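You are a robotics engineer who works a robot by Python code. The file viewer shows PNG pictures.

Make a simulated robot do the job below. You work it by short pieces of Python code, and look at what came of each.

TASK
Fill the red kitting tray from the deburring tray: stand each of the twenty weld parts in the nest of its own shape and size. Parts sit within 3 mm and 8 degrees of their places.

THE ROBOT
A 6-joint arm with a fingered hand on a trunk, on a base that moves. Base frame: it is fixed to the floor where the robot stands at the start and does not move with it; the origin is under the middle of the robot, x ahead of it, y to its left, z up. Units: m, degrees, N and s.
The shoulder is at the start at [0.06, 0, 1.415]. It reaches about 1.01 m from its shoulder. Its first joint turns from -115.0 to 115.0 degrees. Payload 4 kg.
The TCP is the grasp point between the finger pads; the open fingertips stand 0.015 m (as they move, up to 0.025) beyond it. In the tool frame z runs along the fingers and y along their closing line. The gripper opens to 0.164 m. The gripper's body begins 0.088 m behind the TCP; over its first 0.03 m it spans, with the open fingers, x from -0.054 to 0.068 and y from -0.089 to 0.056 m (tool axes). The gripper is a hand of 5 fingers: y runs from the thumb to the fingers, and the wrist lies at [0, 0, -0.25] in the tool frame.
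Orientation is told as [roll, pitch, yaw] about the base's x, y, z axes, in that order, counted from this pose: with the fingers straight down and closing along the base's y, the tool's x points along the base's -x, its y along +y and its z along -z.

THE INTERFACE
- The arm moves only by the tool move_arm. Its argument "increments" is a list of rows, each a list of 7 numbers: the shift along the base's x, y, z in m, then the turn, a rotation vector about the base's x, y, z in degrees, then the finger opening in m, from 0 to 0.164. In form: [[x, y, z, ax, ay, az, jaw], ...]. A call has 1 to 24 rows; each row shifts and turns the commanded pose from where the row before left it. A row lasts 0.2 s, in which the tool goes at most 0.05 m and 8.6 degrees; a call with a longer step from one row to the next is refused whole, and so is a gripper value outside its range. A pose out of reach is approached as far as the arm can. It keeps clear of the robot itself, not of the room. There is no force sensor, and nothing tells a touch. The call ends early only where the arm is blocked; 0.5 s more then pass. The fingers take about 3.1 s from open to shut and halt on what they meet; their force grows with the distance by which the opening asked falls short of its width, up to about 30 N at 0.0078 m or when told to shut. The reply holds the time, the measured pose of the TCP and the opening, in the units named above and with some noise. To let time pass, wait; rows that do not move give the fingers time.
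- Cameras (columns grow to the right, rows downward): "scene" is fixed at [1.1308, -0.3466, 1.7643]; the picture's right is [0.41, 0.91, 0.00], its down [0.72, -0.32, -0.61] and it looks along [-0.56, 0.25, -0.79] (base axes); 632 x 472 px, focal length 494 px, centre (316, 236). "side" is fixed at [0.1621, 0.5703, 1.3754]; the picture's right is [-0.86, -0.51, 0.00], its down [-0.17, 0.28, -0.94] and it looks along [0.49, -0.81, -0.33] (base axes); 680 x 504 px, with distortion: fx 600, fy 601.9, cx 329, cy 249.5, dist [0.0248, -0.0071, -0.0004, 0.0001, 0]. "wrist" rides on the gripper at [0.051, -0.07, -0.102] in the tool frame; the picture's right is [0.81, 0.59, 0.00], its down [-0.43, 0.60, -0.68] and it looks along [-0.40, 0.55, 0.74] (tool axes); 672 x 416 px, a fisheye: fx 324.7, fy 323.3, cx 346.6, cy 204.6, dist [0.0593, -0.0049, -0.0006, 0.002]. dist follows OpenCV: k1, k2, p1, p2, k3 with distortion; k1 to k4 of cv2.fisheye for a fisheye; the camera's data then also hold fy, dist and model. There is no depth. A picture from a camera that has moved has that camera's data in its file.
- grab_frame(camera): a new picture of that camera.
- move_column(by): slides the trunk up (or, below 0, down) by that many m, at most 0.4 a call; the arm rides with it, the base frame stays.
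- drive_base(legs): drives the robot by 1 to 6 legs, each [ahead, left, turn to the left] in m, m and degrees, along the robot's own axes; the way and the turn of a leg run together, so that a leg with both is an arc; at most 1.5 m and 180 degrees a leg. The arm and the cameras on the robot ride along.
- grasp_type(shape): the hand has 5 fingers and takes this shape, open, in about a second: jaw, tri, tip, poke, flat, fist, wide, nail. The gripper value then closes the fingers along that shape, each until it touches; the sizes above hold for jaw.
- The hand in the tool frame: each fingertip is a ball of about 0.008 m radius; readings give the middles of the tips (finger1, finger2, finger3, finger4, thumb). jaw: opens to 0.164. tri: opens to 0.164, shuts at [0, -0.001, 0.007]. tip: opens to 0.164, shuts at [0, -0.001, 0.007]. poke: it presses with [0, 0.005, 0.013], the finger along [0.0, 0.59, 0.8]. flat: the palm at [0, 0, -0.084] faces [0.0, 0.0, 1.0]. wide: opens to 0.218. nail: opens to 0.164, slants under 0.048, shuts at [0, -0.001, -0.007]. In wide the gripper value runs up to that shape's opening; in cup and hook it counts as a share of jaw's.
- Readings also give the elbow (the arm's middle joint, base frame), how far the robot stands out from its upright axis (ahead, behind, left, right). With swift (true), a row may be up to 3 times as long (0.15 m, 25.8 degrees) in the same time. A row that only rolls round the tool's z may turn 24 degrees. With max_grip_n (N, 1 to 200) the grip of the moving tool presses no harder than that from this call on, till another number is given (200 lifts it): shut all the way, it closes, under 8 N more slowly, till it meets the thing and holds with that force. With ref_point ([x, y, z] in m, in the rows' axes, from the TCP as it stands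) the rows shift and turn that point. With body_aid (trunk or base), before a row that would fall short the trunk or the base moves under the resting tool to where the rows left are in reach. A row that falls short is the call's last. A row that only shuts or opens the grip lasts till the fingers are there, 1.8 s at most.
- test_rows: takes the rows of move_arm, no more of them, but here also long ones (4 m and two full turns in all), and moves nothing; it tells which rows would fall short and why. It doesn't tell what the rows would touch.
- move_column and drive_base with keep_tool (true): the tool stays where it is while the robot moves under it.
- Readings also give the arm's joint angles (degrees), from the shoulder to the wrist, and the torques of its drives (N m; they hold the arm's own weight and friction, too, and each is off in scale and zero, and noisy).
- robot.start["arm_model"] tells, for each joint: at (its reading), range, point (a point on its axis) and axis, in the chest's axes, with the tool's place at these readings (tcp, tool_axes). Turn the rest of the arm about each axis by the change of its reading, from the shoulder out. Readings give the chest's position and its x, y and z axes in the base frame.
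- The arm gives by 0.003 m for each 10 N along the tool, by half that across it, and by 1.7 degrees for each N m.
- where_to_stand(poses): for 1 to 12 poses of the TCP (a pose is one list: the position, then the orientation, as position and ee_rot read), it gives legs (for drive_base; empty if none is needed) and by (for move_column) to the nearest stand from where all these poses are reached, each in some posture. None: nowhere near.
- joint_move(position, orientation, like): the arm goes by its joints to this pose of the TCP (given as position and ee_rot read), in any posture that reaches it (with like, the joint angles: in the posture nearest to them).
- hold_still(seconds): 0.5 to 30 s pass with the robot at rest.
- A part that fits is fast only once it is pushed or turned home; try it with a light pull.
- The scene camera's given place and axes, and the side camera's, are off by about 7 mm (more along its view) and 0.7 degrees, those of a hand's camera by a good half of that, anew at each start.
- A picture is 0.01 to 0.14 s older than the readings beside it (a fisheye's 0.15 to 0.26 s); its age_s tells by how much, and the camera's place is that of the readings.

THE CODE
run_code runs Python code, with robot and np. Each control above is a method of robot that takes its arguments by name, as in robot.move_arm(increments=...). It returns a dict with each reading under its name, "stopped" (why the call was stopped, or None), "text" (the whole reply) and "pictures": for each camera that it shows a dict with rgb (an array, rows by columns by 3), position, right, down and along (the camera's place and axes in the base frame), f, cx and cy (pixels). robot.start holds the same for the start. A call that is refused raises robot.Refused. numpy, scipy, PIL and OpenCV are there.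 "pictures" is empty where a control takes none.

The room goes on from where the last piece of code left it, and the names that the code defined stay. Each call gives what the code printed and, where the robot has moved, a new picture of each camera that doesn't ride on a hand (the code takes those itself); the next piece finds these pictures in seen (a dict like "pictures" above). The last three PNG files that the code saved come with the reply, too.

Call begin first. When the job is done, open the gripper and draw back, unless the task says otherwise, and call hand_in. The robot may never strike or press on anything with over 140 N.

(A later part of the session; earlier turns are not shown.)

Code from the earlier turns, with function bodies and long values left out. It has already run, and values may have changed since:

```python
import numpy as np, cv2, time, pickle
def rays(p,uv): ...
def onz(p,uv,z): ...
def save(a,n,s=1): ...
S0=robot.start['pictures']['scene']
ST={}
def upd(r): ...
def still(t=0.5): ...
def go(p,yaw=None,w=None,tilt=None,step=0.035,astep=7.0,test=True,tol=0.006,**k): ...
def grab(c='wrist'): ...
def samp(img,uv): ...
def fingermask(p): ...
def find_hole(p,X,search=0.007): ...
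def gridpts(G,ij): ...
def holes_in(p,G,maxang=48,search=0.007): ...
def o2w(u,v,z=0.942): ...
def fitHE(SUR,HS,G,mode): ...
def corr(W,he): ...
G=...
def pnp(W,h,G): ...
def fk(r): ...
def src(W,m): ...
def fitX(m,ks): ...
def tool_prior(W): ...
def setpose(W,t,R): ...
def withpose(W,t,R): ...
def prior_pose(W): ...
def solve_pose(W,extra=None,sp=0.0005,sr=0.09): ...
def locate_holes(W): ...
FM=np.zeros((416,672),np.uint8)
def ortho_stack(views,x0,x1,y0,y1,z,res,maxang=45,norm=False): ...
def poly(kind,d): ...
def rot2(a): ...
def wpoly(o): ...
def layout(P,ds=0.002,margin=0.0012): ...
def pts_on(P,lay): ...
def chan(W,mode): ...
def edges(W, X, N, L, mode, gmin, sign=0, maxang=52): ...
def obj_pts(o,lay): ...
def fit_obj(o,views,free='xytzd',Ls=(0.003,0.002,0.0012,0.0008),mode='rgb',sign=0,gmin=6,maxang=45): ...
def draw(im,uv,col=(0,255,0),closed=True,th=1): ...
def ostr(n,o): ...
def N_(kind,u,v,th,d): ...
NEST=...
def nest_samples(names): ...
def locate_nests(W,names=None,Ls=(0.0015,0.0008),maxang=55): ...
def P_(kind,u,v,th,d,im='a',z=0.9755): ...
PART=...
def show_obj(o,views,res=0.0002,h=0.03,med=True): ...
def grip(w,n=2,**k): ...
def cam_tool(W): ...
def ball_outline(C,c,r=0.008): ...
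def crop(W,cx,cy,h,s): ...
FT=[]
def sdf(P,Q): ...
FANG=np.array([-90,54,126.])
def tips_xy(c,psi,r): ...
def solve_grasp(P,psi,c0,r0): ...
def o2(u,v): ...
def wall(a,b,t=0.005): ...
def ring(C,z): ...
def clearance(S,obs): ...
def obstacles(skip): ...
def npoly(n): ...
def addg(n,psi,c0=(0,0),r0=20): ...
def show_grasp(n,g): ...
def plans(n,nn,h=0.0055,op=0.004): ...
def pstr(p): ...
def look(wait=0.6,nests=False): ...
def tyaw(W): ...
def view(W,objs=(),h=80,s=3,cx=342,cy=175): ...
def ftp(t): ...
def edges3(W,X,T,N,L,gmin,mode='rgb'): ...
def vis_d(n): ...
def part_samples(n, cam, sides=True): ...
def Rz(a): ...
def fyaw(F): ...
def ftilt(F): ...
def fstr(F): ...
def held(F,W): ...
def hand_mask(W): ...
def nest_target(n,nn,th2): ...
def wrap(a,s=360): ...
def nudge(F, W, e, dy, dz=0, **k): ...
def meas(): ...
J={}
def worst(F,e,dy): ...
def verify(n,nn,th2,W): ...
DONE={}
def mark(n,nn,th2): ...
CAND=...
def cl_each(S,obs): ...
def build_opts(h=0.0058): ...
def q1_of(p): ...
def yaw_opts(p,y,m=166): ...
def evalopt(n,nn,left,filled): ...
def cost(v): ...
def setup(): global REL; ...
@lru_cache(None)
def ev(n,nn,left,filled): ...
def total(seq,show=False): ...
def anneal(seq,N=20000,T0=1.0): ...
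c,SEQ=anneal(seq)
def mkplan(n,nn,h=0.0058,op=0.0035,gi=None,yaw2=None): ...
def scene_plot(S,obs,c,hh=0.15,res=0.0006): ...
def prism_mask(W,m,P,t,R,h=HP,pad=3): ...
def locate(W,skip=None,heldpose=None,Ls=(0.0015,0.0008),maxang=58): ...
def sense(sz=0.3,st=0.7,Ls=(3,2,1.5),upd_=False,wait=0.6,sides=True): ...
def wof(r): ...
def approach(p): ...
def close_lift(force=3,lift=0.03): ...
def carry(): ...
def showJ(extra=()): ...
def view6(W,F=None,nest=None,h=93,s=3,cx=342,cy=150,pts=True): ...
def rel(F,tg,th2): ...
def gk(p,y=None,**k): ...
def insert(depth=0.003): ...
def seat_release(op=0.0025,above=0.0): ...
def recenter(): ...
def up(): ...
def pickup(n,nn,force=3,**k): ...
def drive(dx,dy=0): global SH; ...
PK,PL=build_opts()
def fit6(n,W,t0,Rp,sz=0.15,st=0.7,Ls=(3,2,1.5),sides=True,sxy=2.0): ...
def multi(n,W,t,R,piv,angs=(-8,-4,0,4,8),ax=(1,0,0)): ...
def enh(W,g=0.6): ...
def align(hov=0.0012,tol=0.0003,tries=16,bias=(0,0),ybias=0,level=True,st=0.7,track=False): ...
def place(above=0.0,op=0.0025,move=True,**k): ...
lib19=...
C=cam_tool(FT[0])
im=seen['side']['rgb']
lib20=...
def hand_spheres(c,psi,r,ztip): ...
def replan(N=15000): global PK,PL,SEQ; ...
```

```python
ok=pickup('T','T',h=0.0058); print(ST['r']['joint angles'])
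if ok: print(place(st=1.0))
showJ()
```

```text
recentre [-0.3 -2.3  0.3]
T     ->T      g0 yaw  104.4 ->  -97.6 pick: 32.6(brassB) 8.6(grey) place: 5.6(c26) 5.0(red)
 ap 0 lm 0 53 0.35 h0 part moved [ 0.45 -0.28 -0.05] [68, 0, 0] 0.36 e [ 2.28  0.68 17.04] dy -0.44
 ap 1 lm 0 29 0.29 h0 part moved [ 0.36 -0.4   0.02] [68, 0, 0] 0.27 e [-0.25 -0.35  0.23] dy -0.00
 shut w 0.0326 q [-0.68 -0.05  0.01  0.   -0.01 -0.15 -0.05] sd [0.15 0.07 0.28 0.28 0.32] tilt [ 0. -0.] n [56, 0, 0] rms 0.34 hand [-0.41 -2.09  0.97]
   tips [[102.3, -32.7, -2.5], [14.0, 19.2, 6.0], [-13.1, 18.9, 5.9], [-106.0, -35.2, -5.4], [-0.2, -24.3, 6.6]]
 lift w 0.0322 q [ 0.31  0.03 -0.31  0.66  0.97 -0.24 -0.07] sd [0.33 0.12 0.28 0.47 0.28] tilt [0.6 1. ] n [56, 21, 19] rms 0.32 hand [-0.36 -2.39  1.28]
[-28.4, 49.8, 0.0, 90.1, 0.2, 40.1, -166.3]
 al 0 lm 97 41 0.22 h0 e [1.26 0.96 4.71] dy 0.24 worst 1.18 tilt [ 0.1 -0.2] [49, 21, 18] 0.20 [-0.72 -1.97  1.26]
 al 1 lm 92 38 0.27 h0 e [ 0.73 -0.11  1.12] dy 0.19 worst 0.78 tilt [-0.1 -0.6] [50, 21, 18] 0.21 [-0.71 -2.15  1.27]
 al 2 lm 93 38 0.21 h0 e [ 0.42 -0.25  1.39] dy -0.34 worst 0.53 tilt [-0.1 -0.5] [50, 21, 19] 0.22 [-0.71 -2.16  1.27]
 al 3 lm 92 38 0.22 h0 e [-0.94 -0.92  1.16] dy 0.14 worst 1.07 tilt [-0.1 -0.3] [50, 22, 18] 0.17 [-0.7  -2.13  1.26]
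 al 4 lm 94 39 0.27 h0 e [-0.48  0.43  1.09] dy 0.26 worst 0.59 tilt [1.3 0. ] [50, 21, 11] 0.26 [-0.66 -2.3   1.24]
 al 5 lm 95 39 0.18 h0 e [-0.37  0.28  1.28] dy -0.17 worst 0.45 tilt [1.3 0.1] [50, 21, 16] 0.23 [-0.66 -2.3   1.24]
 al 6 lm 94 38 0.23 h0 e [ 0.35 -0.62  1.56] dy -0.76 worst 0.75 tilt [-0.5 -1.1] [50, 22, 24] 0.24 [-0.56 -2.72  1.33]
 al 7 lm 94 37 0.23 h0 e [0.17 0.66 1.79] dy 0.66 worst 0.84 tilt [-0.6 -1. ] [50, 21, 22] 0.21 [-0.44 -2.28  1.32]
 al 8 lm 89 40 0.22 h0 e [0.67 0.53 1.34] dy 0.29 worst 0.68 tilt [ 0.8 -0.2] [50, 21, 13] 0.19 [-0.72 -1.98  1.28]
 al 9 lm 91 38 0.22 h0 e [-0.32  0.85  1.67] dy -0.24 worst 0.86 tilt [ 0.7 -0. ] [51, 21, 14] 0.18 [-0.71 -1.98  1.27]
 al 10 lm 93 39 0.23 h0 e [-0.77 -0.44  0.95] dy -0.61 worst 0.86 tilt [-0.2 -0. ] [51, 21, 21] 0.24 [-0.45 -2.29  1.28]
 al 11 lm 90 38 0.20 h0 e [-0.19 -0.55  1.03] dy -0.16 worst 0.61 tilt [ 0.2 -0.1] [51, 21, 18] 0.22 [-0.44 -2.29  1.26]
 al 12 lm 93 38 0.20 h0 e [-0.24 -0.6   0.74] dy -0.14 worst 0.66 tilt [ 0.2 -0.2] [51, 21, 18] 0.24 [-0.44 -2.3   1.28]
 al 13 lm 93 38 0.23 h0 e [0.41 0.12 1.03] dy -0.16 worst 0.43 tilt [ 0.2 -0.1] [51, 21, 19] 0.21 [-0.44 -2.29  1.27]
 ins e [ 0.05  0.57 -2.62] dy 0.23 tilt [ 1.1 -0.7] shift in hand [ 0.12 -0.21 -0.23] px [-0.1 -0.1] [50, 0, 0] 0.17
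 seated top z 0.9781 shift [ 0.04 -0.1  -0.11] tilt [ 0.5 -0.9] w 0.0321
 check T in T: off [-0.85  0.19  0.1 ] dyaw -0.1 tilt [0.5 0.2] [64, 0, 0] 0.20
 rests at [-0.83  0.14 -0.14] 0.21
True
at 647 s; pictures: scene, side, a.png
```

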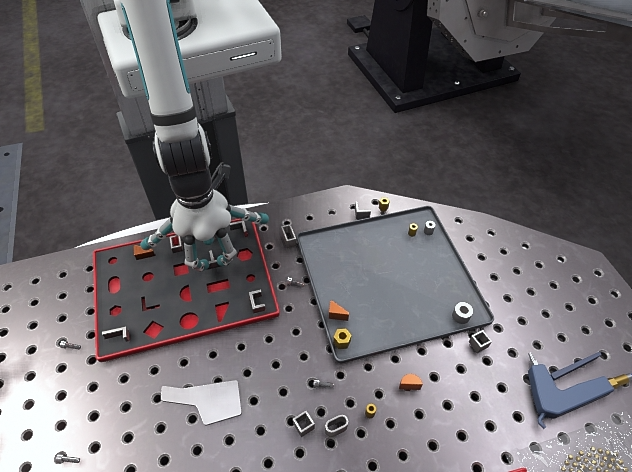

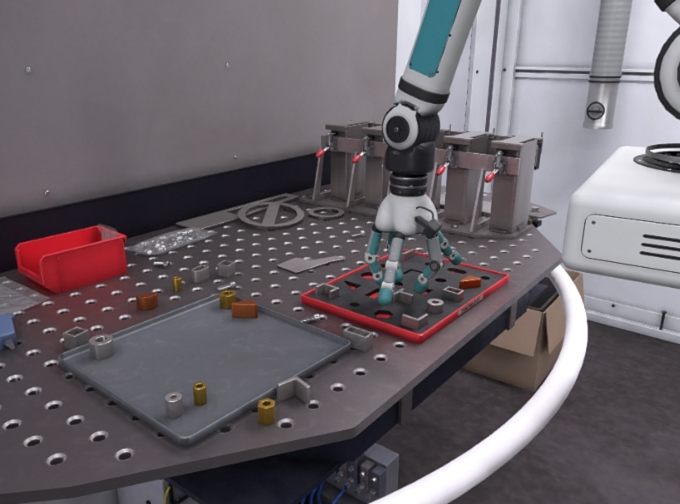

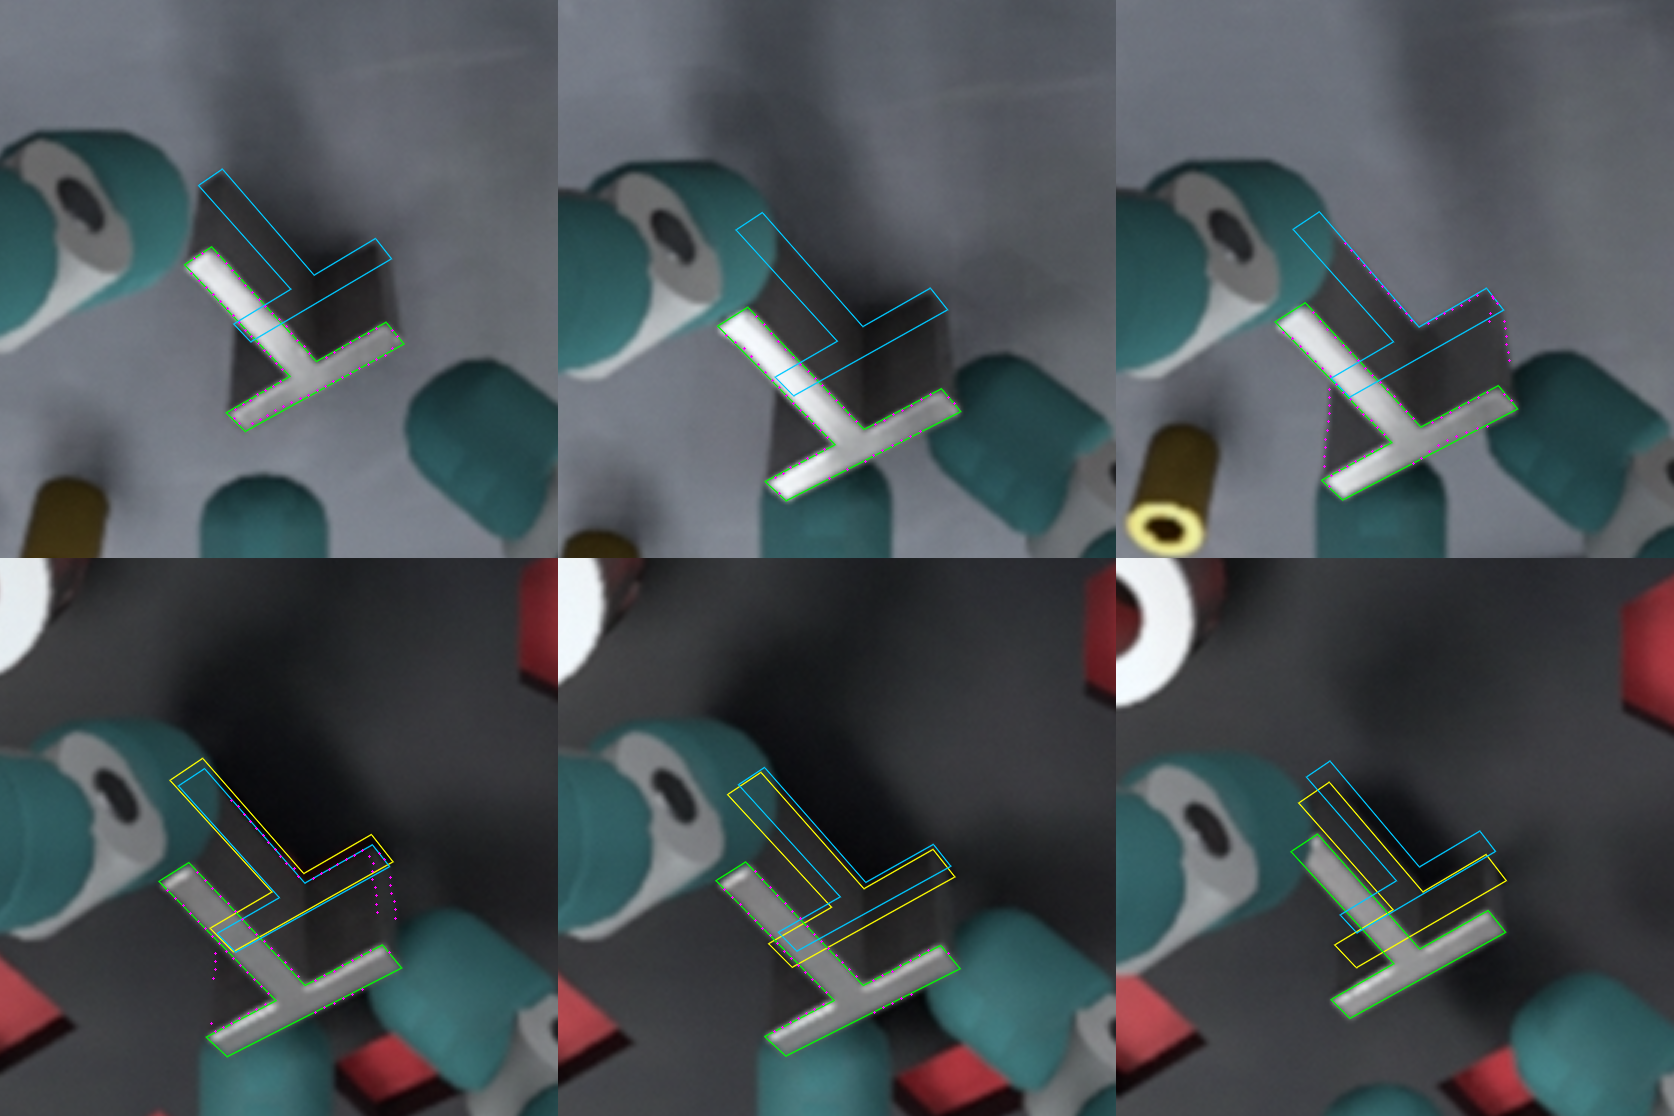

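```python
ok=pickup('brassB','c16b',h=0.0058)
if ok: print(place())
showJ()
```

```text
brassB->c16b   g2 yaw -100.0 ->   10.0 pick: 7.5(c20) 12.3(grey) place: 6.4(red) 26.8(red)
 ap 0 lm 0 73 0.79 h2 part moved [ 0.36 -0.11 -0.  ] [24, 0, 0] 0.35 e [ 1.29  1.25 16.92] dy -0.30
 ap 1 lm 0 64 0.87 h1 part moved [ 0.42 -0.1   0.  ] [28, 0, 0] 0.35 e [-0.2   0.54 -0.14] dy -0.34
 shut w 0.013 q [-0.61 -0.28  0.01 -0.01 -0.05  0.    0.07] sd [0.16 0.14 0.3  0.3  0.01] tilt [-0. -0.] n [19, 0, 0] rms 0.17 hand [-0.78 -0.2   0.54]
   tips [[107.3, -34.9, -5.6], [8.3, 11.3, 7.5], [-8.8, 12.3, 7.1], [-106.9, -35.4, -6.2], [-0.1, -14.7, 5.8]]
 lift w 0.0131 q [ 0.    0.36  0.04 -1.56 -0.77 -0.    0.09] sd [0.23 0.25 0.45 0.67 0.01] tilt [-1.6 -1. ] n [18, 7, 8] rms 0.21 hand [-0.42 -0.27  0.49]
 al 0 lm 44 18 0.28 h6 e [3.15 1.58 5.98] dy 0.00 worst 3.53 tilt [ 1.7 -0.7] [18, 6, 7] 0.54 [-1.18  0.07  0.44]
 al 1 lm 32 19 0.24 h4 e [-0.49  0.1   0.03] dy 0.00 worst 0.50 tilt [ 1.5 -1. ] [17, 6, 7] 0.62 [-0.97  0.06  0.47]
 al 2 lm 32 19 0.17 h4 e [-0.23  0.62  1.28] dy 0.00 worst 0.66 tilt [ 1.6 -1.1] [17, 5, 7] 0.47 [-0.99  0.07  0.48]
 al 3 lm 32 18 0.21 h4 e [-0.65  0.    1.49] dy 0.00 worst 0.65 tilt [ 1.7 -1. ] [16, 2, 7] 0.49 [-0.95  0.39  0.47]
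 al 4 lm 32 18 0.26 h4 e [-0.66 -0.09  1.16] dy 0.00 worst 0.66 tilt [ 1.7 -1. ] [18, 3, 6] 0.34 [-0.98  0.32  0.48]
 al 5 lm 32 19 0.26 h4 e [-0.31  0.1   1.04] dy 0.00 worst 0.32 tilt [ 1.7 -1.1] [17, 2, 6] 0.32 [-0.99  0.38  0.48]
 ins e [ 0.62  1.06 -1.81] dy 0.00 tilt [ 1.6 -1.5] shift in hand [-0.47  0.46 -0.37] px [-0.3  1.8] [17, 0, 0] 0.16
 seated top z 0.9778 shift [-0.4   0.31 -0.22] tilt [ 2.2 -1.9] w 0.0125
 check brassB in c16b: off [-0.29 -0.86 -0.22] dyaw 0.0 tilt [ 0.8 -0.7] [20, 0, 0] 0.25
 rests at [-0.33 -1.01 -0.  ] 0.28
True
at 681 s; pictures: scene, side, a.png
```

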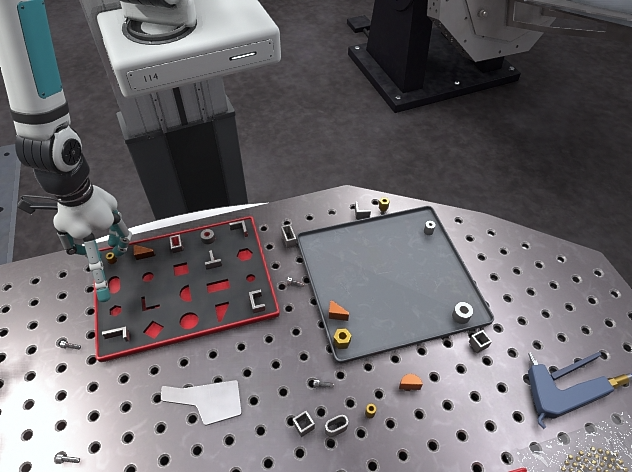

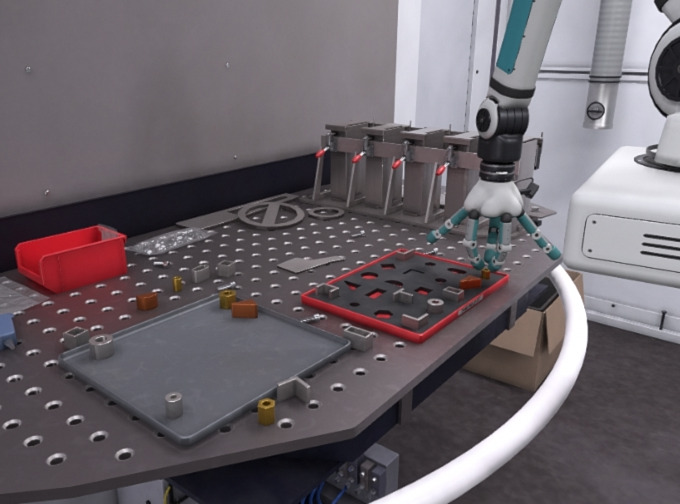

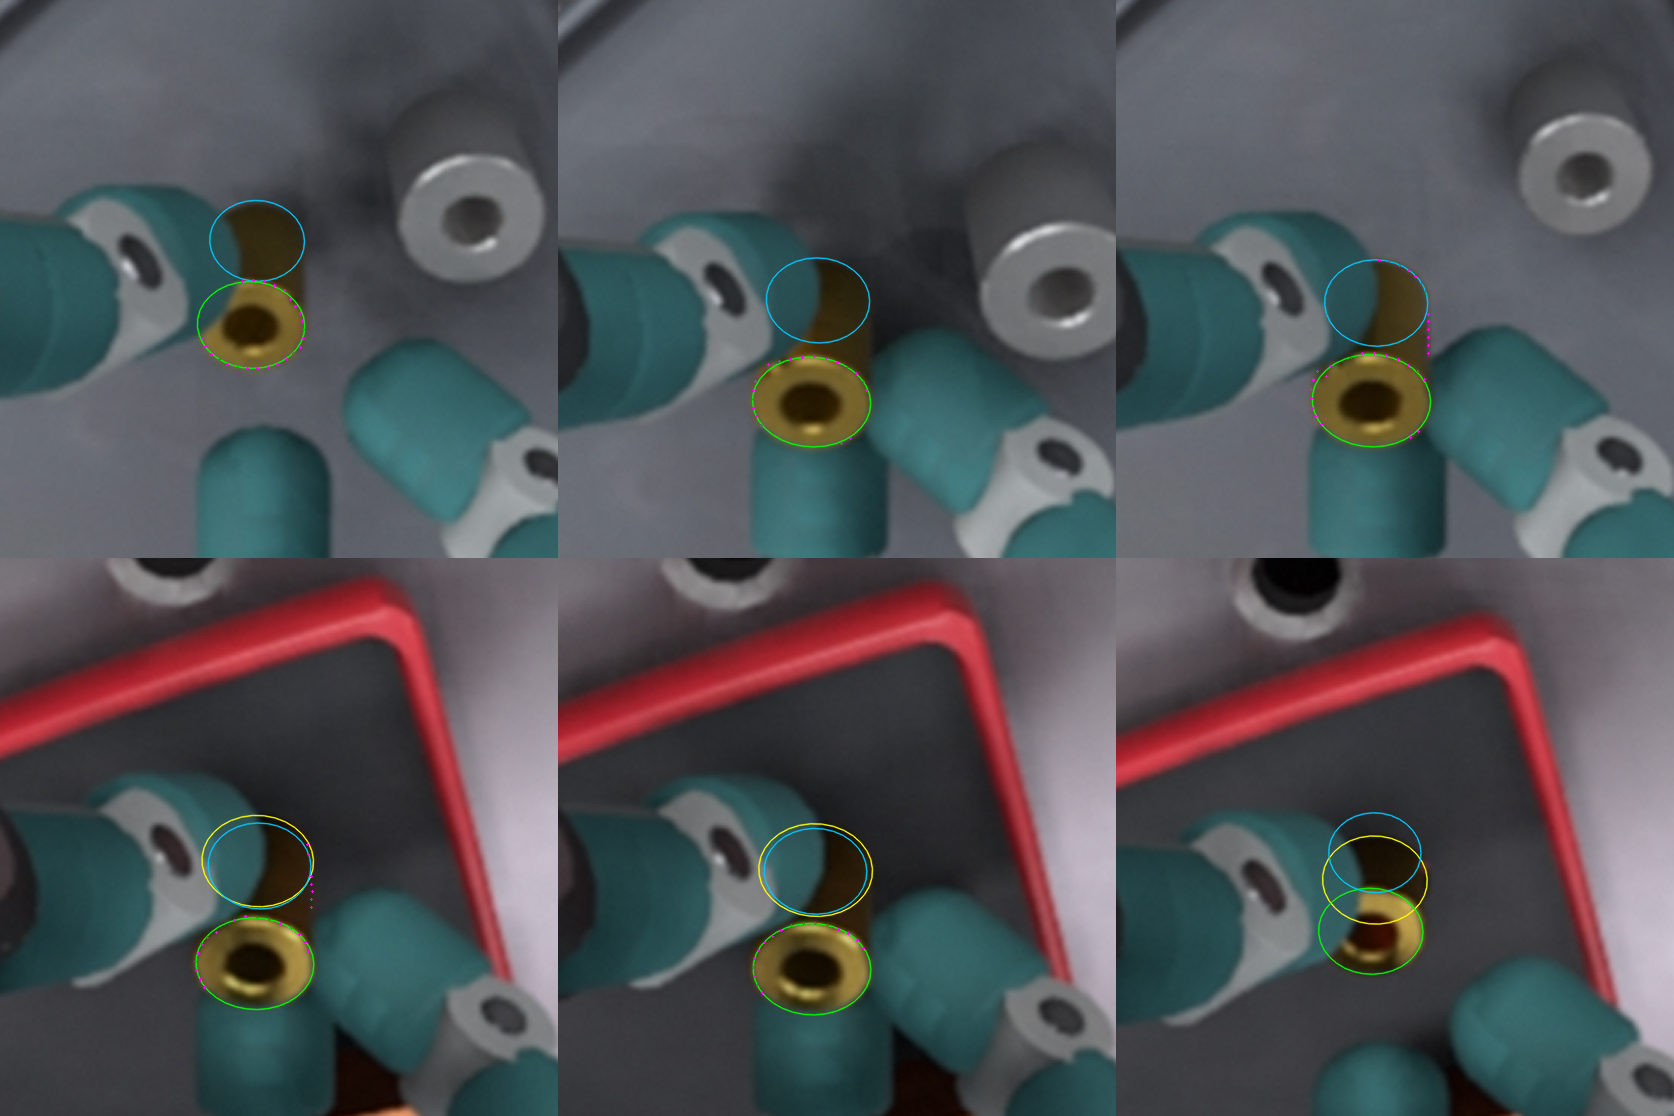

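```python
def survey(poses):
    up(); go([*ST['cp'][:2],1.06]); upd(robot.grasp_type(shape='wide')); ST['wc']=0.218; V=[]
    for x,y,yw in poses:
        go([x,y,1.055],yw); still(0.6); W=grab(); W['mask']=FM.copy(); prior_pose(W)
        W['holes']=[h for h in holes_in(W,G,50,0.003) if FM[int(round(h[1][1])),int(round(h[1][0]))]==0]; solve_pose(W); V.append(W)
    upd(robot.grasp_type(shape='tri')); ST['wc']=0.164; grip(0.04)
    return V
def refresh(V,its=2):
    for k in DONE: PART[k]['unsure']=True
    for it in range(its):
        q=[locate(W) for W in V]
        for k in DONE:
            o=fit_obj(dict(PART[k],d=vis_d(k)),V,free='xytz',Ls=(0.002,0.0012,0.0008),maxang=48); o=fit_obj(o,V,free='xytzd',Ls=(0.0008,),maxang=48); o.pop('unsure',None); PART[k]=o
    print([tuple(np.round(a,2).tolist()) for a in q])
    for k,(nn,th2) in DONE.items():
        o=PART[k]; print('%-7s off %s mm  dyaw %5.1f top %.4f  n %d/%d rms %.2f'%(k,np.round((o['xy']-nest_target(k,nn,th2))*1e3,2),0 if o['kind']=='circ' else wrap(o['th']-th2),o['z'],o['n'],o.get('nv',0),o.get('rms',0)))
V1=survey([(0.52,-0.42,10),(0.52,-0.42,-110),(0.52,-0.42,-225),(0.53,-0.27,-225),(0.53,-0.27,-110),(0.53,-0.27,10),(0.63,-0.27,10),(0.63,-0.27,-150),(0.62,-0.44,-170),(0.62,-0.44,-20)])
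refresh(V1)
st=ortho_stack(V1,0.41,0.71,-0.55,-0.17,0.978,0.0003); im=np.nan_to_num(np.nanmedian(st,0)).clip(0,255).astype(np.uint8)
for o in NEST.values():
    P=wpoly(o); draw(im,np.c_[(-0.17-P[:,1])/0.0003-.5,(0.71-P[:,0])/0.0003-.5])
save(im,'a.png')
```

```text
[(329.0, 189.0, 0.22), (227.0, 100.0, 0.29), (128.0, 160.0, 0.18), (91.0, 178.0, 0.21), (350.0, 175.0, 0.3), (181.0, 179.0, 0.23), (128.0, 116.0, 0.25), (252.0, 163.0, 0.29), (199.0, 100.0, 0.22), (182.0, 62.0, 0.24)]
c26     off [-0.31 -0.2 ] mm  dyaw   0.0 top 0.9779  n 159/6 rms 0.19
Lun     off [-0.41 -0.02] mm  dyaw  -1.8 top 0.9778  n 163/3 rms 0.14
LA      off [-0.45 -0.2 ] mm  dyaw  -0.7 top 0.9780  n 131/4 rms 0.20
rectS   off [ 0.39 -0.42] mm  dyaw   0.1 top 0.9779  n 190/4 rms 0.19
triB    off [-0.63 -0.08] mm  dyaw  -1.0 top 0.9775  n 179/5 rms 0.20
U       off [0.62 0.13] mm  dyaw  -0.6 top 0.9776  n 197/4 rms 0.21
T       off [-0.66 -0.11] mm  dyaw   0.1 top 0.9777  n 294/6 rms 0.17
brassB  off [-0.11 -0.52] mm  dyaw   0.0 top 0.9780  n 68/2 rms 0.21
at 726 s; pictures: scene, side, a.png
```

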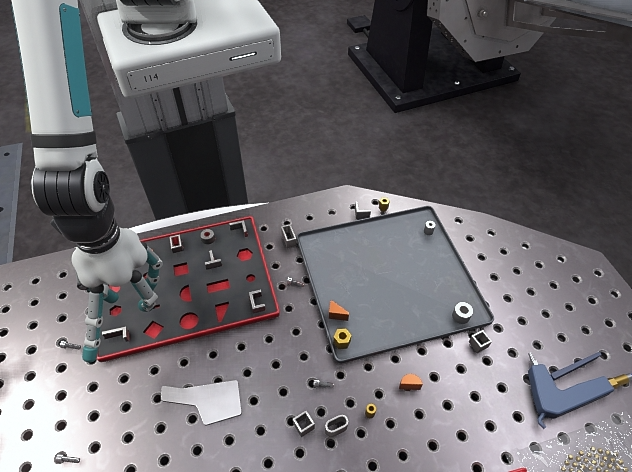

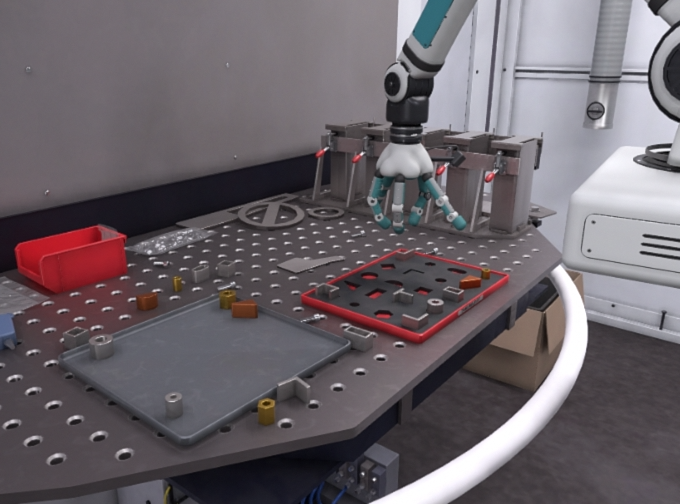

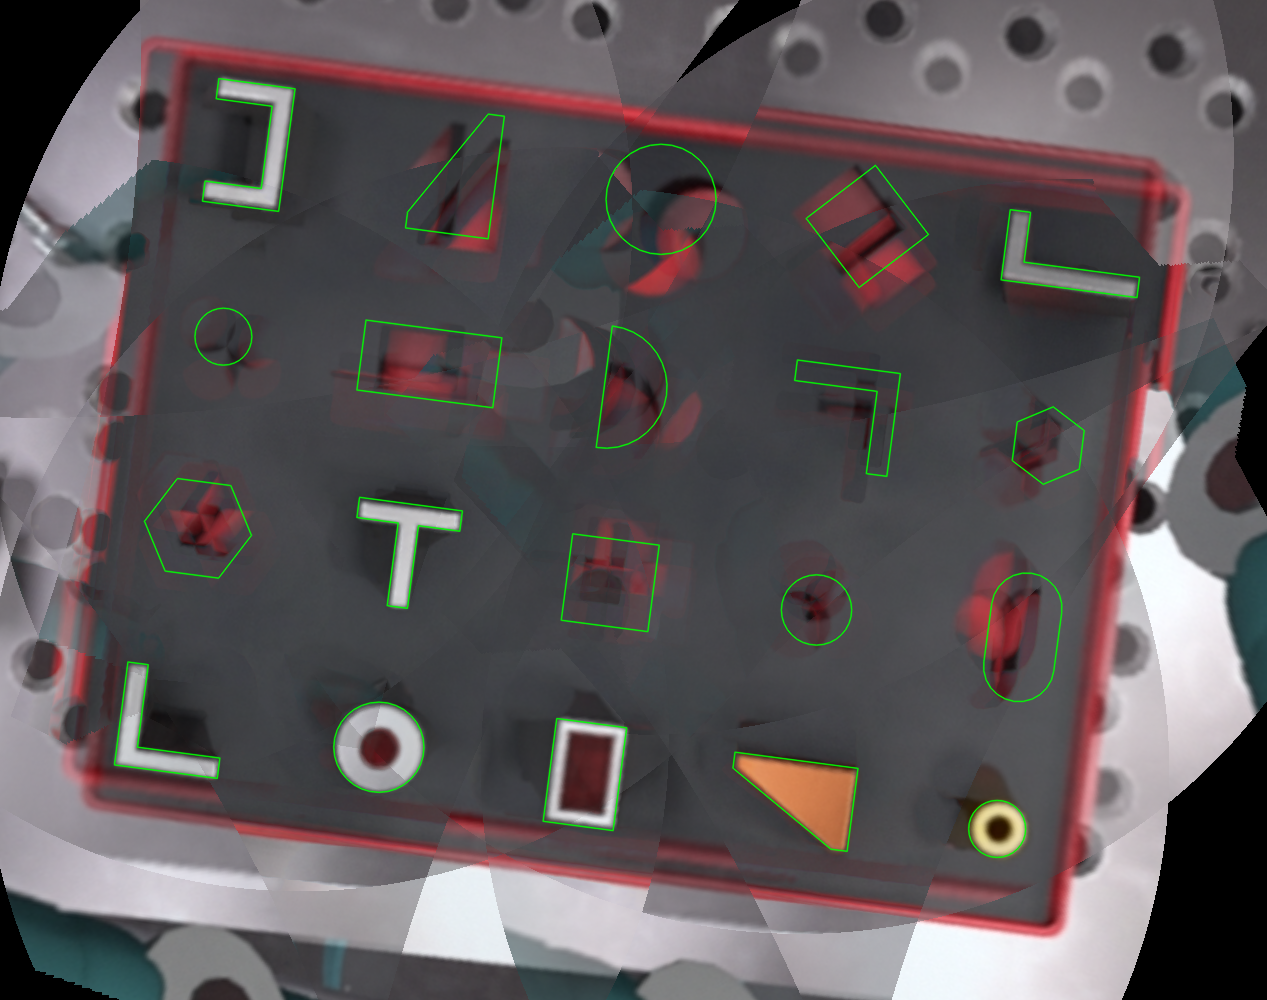

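```python
ZFLOOR=0.9539
go([0.65,-0.25,1.06],-20); drive(0.095); PK,PL=build_opts()
ok=pickup('sqA','sq1',h=0.005,op=0.003)
if ok: print(place())
showJ()
```

```text
base [0.1959, -0.2375, -0.2] [ 0.2538 -0.2377]
sqA   ->sq1    g0 yaw    3.3 ->   37.4 pick: 0.9(grey) 14.6(gun) place: 6.4(red) 6.1(red)
 ap 0 lm 0 32 0.22 h4 part moved [-0.24 -0.11  0.54] [50, 0, 0] 0.40 e [ 0.04  0.38 14.76] dy -0.90
 ap 1 lm 0 32 0.36 h3 part moved [0.29 0.05 0.46] [53, 0, 0] 0.34 e [-0.   -0.63  0.2 ] dy 0.16
 shut w 0.0272 q [-0.49  0.3  -0.07  0.03  0.32 -0.18 -0.38] sd [0.1  0.19 0.3  0.29 0.6 ] tilt [0.  0.3] n [41, 0, 0] rms 0.65 hand [-0.05 -0.98  2.05]
   tips [[107.2, -34.0, -4.9], [11.6, 16.8, 6.2], [-11.1, 16.6, 5.6], [-101.0, -33.1, -1.3], [-0.2, -21.2, 5.9]]
 lift w 0.0269 q [ 0.27 -0.11 -0.49  1.01  1.33  1.47 -0.31] sd [0.18 0.26 0.8  0.35 0.49] tilt [1.  1.6] n [44, 18, 10] rms 0.57 hand [-0.31 -1.11  2.55]
 al 0 lm 90 27 0.24 h3 e [ 0.98 -0.54  3.64] dy -0.65 worst 1.16 tilt [-0.2  1. ] [45, 20, 11] 0.34 [-0.82 -1.    2.56]
 al 1 lm 91 27 0.26 h3 e [-0.05  0.14  1.85] dy 0.29 worst 0.20 tilt [0.1 1.2] [45, 19, 11] 0.32 [-0.69 -1.12  2.56]
 ins e [-0.14  1.49 -4.36] dy 0.29 tilt [1.9 0.2] shift in hand [-0.5   0.86  1.06] px [0.4 0.2] [47, 0, 0] 0.15
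 seated top z 0.9773 shift [-0.25  0.43  0.5 ] tilt [ 1.9 -0.1] w 0.0258
 check sqA in sq1: off [-0.28 -0.6  -0.44] dyaw -0.8 tilt [-0.2  0. ] [47, 0, 0] 0.12
 rests at [-0.29 -0.89 -0.8 ] 0.13
True
at 758 s; pictures: scene, side, a.png
```

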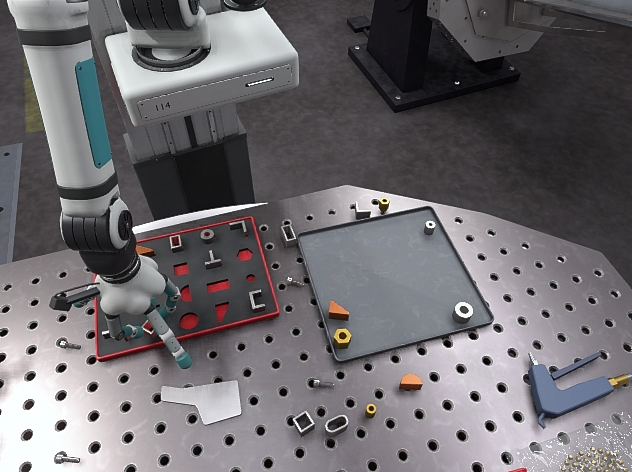

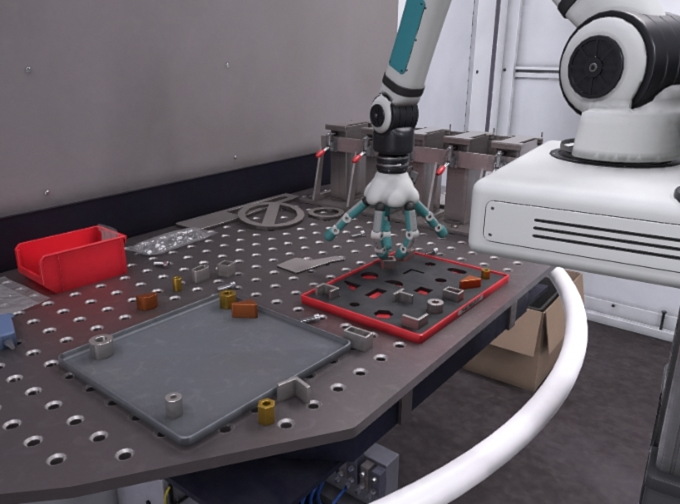

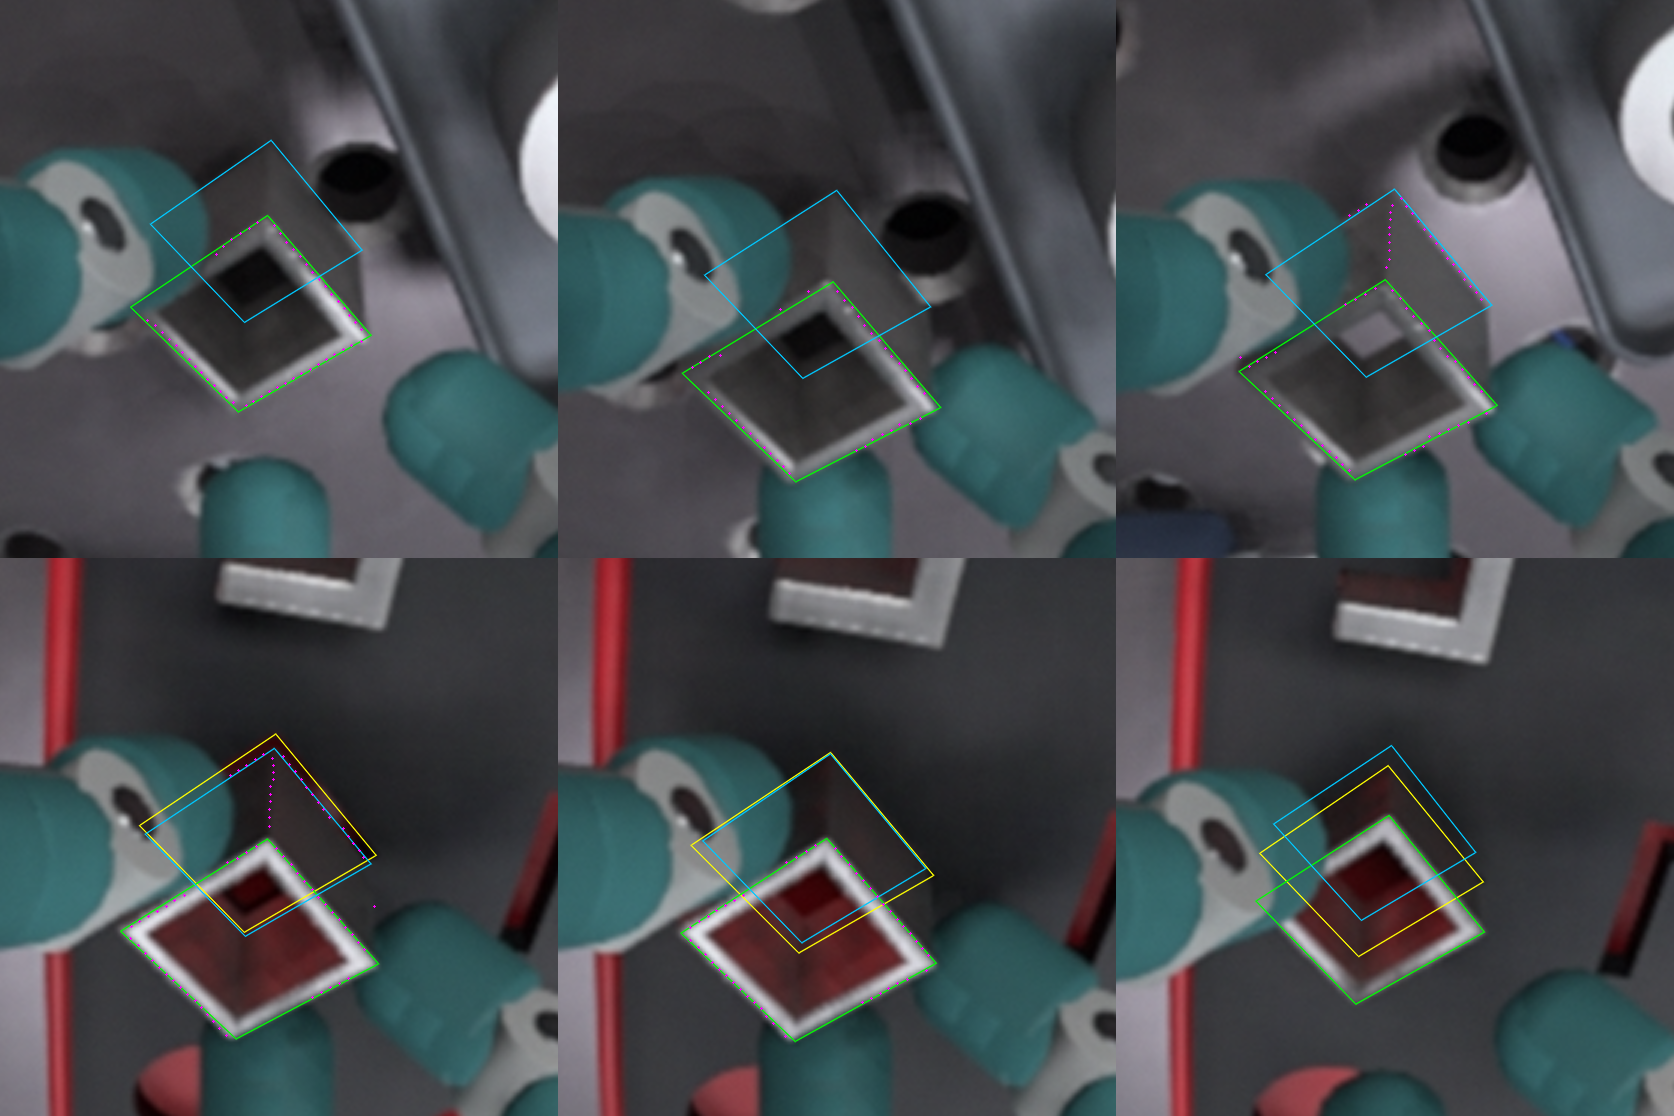

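```python
def shift_of(A,B,u,v,h=12):
    a=A.astype(np.float32).mean(2)[v-h:v+h,u-h:u+h]; b=B.astype(np.float32).mean(2)[v-h:v+h,u-h:u+h]
    M=np.eye(2,3,dtype=np.float32)
    try: c,M=cv2.findTransformECC(a,b,M,cv2.MOTION_TRANSLATION,(3,60,1e-5),None,1)
    except cv2.error: return None
    z=0.965; return np.round((onz(S0,(u+M[0,2],v+M[1,2]),z)-onz(S0,(u,v),z))[0,:2]*1e3,1),round(c,2)
def drift():
    B=seen['scene']['rgb']
    for nm,u,v in [('c32',463,311),('c20',430,227),('hexB',342,337),('triA',338,311),('grey c1',487,318),('grey c2',432,212),('grey c3',340,356),('LB',362,210),('rectL',289,235),('bolt1',295,281),('bolt2',323,384),('bolt3',68,345),('plate',175,395),('gun',540,375),('red1',252,222),('red2',275,312),('red3',102,354),('hole',500,400)]:
        print(nm,shift_of(S0['rgb'],B,u,v),end='; ')
drift()
```

```text
c32 (array([-0., -0.]), 1.0); c20 (array([ 0., -0.]), 0.99); hexB (array([ 0., -0.]), 1.0); triA (array([ 0., -0.]), 1.0); grey c1 (array([-0.1,  0. ]), 0.98); grey c2 (array([ 0., -0.]), 1.0); grey c3 (array([-0.1,  0.1]), 0.99); LB (array([-0.1, -0. ]), 1.0); rectL (array([-0. , -0.1]), 0.96); bolt1 (array([0.2, 0. ]), 0.97); bolt2 (array([0.1, 0.2]), 0.98); bolt3 (array([-0.2, -0.1]), 0.97); plate (array([0.2, 0.2]), 0.98); gun (array([-0.,  0.]), 1.0); red1 (array([ 1.7, -2.3]), 0.15); red2 (array([0.3, 0.3]), 0.9); red3 (array([-0.1, -0.1]), 0.99); hole (array([-0., -0.]), 1.0);
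at 758 s; pictures: none, as the robot has not moved
```

```python
up(); go([0.66,-0.15,1.06],-90); drive(-0.04)
def shift_part(n,g,d,h=0.0055,op=0.003,force=3.5):
    o=PART[n]; c=o['xy']+rot2(o['th'])@g['c']; yaw=yaw_opts(c,o['th']+g['psi'])[0]; obs=obstacles(n)
    cl=[clearance(hand_spheres(c+np.array(d)*s,yaw,g['r']+op,o['z']-h),obs) for s in (0,0.5,1)]; print(yaw,[[(round(a*1e3,1),b) for a,b in c_] for c_ in cl])
    assert min(a for c_ in cl for a,b in c_)>0.0015
    approach(dict(n=n,nn=None,g=g,yaw=yaw,th2=0,h=h,op=op))
    grip(max(0.002,wof(g['r'])-0.007),3,max_grip_n=force); still(0.6); c0=ST['cp'].copy()
    gk(c0+[0,0,0.004],step=0.002); gk(c0+[d[0],d[1],0.004],step=0.005); gk(c0+[d[0],d[1],-0.0002],step=0.0015); still()
    grip(wof(g['r']+op),3); still(); gk(ST['cp']+[0,0,0.022],step=0.008)
    W=look(); o=dict(o,xy=o['xy']+d); PART[n]=o; locate(W,n); F=fit6(n,W,np.r_[o['xy'],o['z']],Rz(o['th']),sz=0.02,st=0.05,sides=False,Ls=(6,4,2.5,1.5)); print(fstr(F))
    o.update(xy=F['t'][:2],th=fyaw(F)); J['ims'].append(view6(W,F)); J['ims'].append(view6(W))
shift_part('LB',dict(psi=90,c=np.array([-0.0136,0.0015]),r=0.0116),np.array([-0.017,-0.004])); showJ()
```

```text
recentre [-4.  -1.7  0.2]
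base [0.1546, -0.238, -0.1] [ 0.2151 -0.2359]
-200.96061597019076 [[(np.float64(15.1), 'grey'), (np.float64(56.4), 'grey')], [(np.float64(17.7), 'hexS'), (np.float64(48.9), 'grey')], [(np.float64(20.7), 'hexS'), (np.float64(41.5), 'grey')]]
 ap 0 lm 0 18 0.40 h0 part moved [ 0.28 -0.04  0.04] [53, 0, 0] 0.20 e [ 0.42  0.82 17.75] dy 0.16
 ap 1 lm 0 16 0.47 h0 part moved [ 0.26  0.43 -0.02] [53, 0, 0] 0.13 e [-1.8  -0.49 -1.71] dy 0.24
 ap 2 lm 0 14 0.36 h0 part moved [ 0.14  0.01 -0.07] [51, 0, 0] 0.15 e [-0.14  0.03 -0.01] dy -0.31
q [-0.48 -0.41  0.   -0.    0.   -0.25  0.  ] sd [0.06 0.09 0.05 0.05 0.39] tilt [-0.  0.] n [48, 0, 0] rms 0.14 hand [  1.1  -13.45  23.19]
at 784 s; pictures: scene, side, a.png
```

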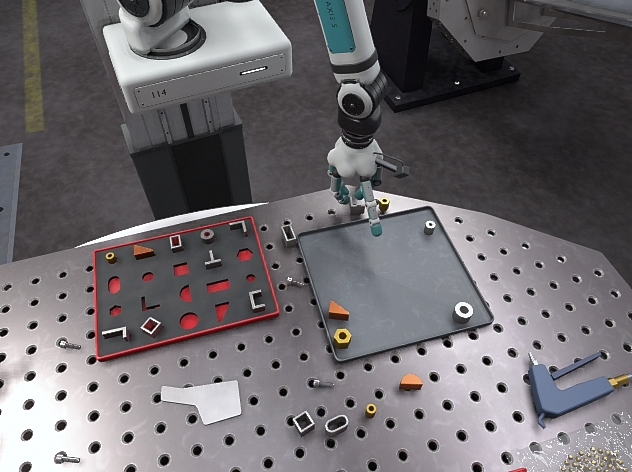

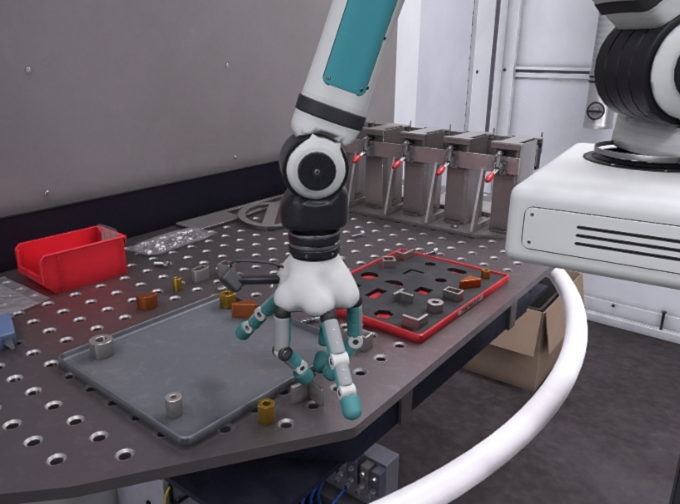

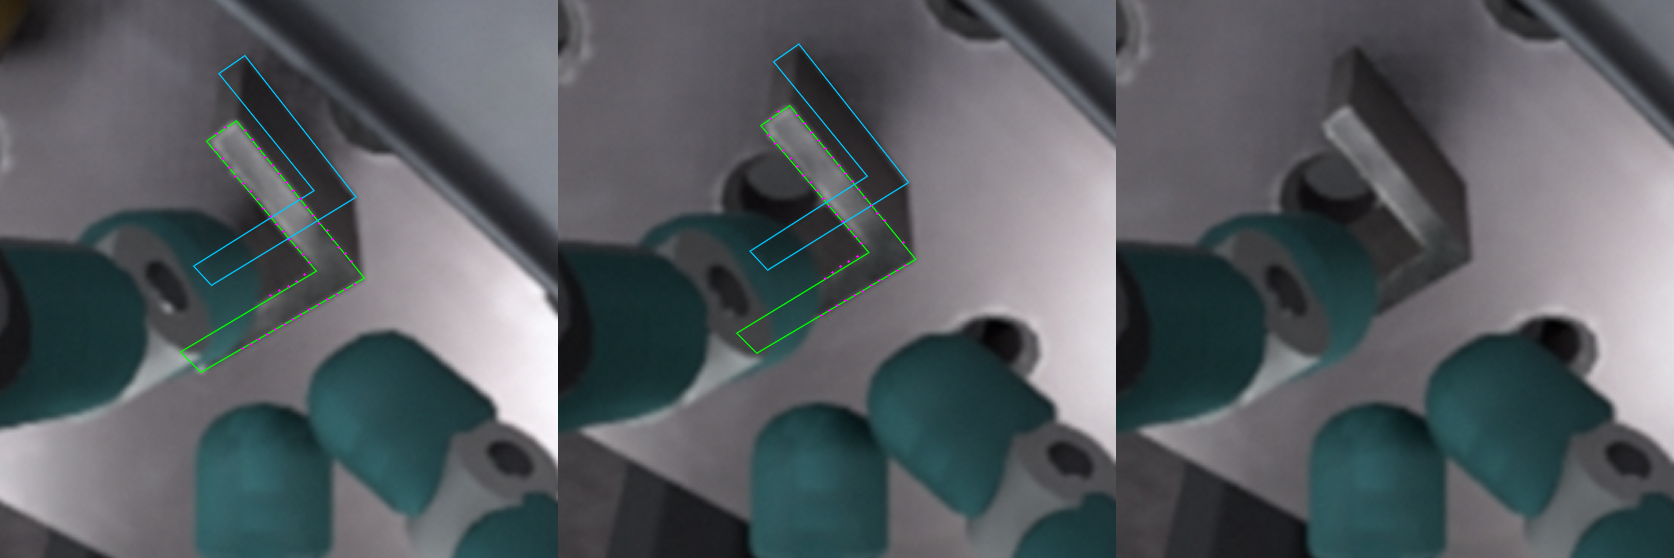

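```python
PK,PL=build_opts()
ok=pickup('LB','L1',h=0.0055)
if ok: print(place(st=1.0))
showJ()
```

```text
recentre [-1.5  1.3  0.7]
LB    ->L1     g0 yaw -156.2 -> -142.5 pick: 8.2(grey) 19.8(grey) place: 4.8(sqA) 8.5(brassB)
 ap 0 lm 0 0 0.00 h0 part moved [ 0.99 -0.16  0.99] [41, 0, 0] 0.53 e [-0.36 -0.33 16.42] dy -0.85
 ap 1 lm 0 0 0.00 h0 part moved [-0.47  0.19 -1.03] [55, 0, 0] 0.41 e [ 0.67 -0.87  0.3 ] dy 2.17
 ap 2 lm 0 10 0.45 h0 part moved [0.16 0.12 0.43] [59, 0, 0] 0.74 e [-0.74  0.34 -0.5 ] dy -1.35
 ap 3 lm 0 0 0.00 h0 part moved [-0.33 -0.36 -1.06] [56, 0, 0] 0.43 e [ 0.9  -0.1   0.14] dy 1.14
 ap 4 lm 0 0 0.00 h0 part moved [ 0.44  0.22 -1.01] [56, 0, 0] 0.44 e [ 0.22 -0.45  0.27] dy 0.19
 shut w 0.0058 q [-0.23 -1.11 -0.02  0.11 -0.04  0.23 -0.19] sd [0.08 0.19 0.29 0.3  0.61] tilt [ 0.1 -0. ] n [36, 0, 0] rms 0.49 hand [ -0.6  -14.79   1.1 ]
   tips [[107.1, -35.0, -5.3], [6.6, 8.9, 6.8], [-6.1, 7.7, 6.6], [-102.5, -33.0, -1.7], [0.2, -10.7, 5.7]]
 lift w 0.0058 q [ 0.56  0.09 -0.03 -0.57  1.14  1.13  0.  ] sd [0.09 0.28 0.6  0.59 0.52] tilt [-0.5  1. ] n [32, 2, 10] rms 0.36 hand [ -0.05 -14.65   1.12]
 al 0 lm 45 74 0.29 h0 e [ 0.11 -0.44  4.15] dy -0.17 worst 0.47 tilt [-1.6  0.4] [36, 2, 10] 0.65 [ -0.06 -15.8    0.99]
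 al 1 lm 49 86 0.30 h0 e [ 0.44 -1.07  1.9 ] dy 1.26 worst 1.30 tilt [-0.4  0.4] [28, 2, 10] 0.31 [ -0.03 -14.65   1.06]
 al 2 lm 48 85 0.29 h0 e [ 0.28 -0.97  1.46] dy -0.16 worst 0.96 tilt [-0.7  0.4] [29, 1, 10] 0.41 [ -0.08 -14.89   1.07]
 al 3 lm 51 86 0.28 h0 e [-0.48  0.7   1.24] dy 0.70 worst 0.80 tilt [-0.6  0.4] [31, 2, 10] 0.76 [ -0.36 -15.04   1.05]
 al 4 lm 52 85 0.28 h0 e [0.3  0.86 0.73] dy -1.92 worst 1.36 tilt [-1.4  0.8] [38, 2, 7] 0.54 [ -0.06 -15.13   1.01]
 al 5 lm 52 87 0.30 h0 e [0.58 0.99 0.89] dy -1.34 worst 1.38 tilt [-0.8  0.3] [26, 1, 10] 0.44 [ -0.26 -14.7    1.06]
 al 6 lm 53 88 0.25 h0 e [0.42 0.6  1.26] dy 1.50 worst 1.01 tilt [-0.3  0.2] [26, 2, 10] 0.53 [ -0.17 -14.31   1.05]
 al 7 lm 52 85 0.29 h0 e [-0.35 -0.22  1.08] dy -0.08 worst 0.33 tilt [-0.9  0.3] [30, 2, 10] 0.42 [ -0.25 -14.65   1.05]
 ins e [-0.64 -0.75 -3.17] dy 0.15 tilt [-1.   1.2] shift in hand [-0.13  0.2   0.18] px [0.1 0.2] [33, 0, 0] 0.44
 seated top z 0.9778 shift [-0.09  0.18  0.13] tilt [-1.   0.8] w 0.0057
 check LB in L1: off [0.18 0.45 0.17] dyaw -1.1 tilt [-1.6  0.4] [34, 0, 0] 0.26
 rests at [ 0.22  0.65 -1.02] 0.32
True
at 823 s; pictures: scene, side, a.png
```

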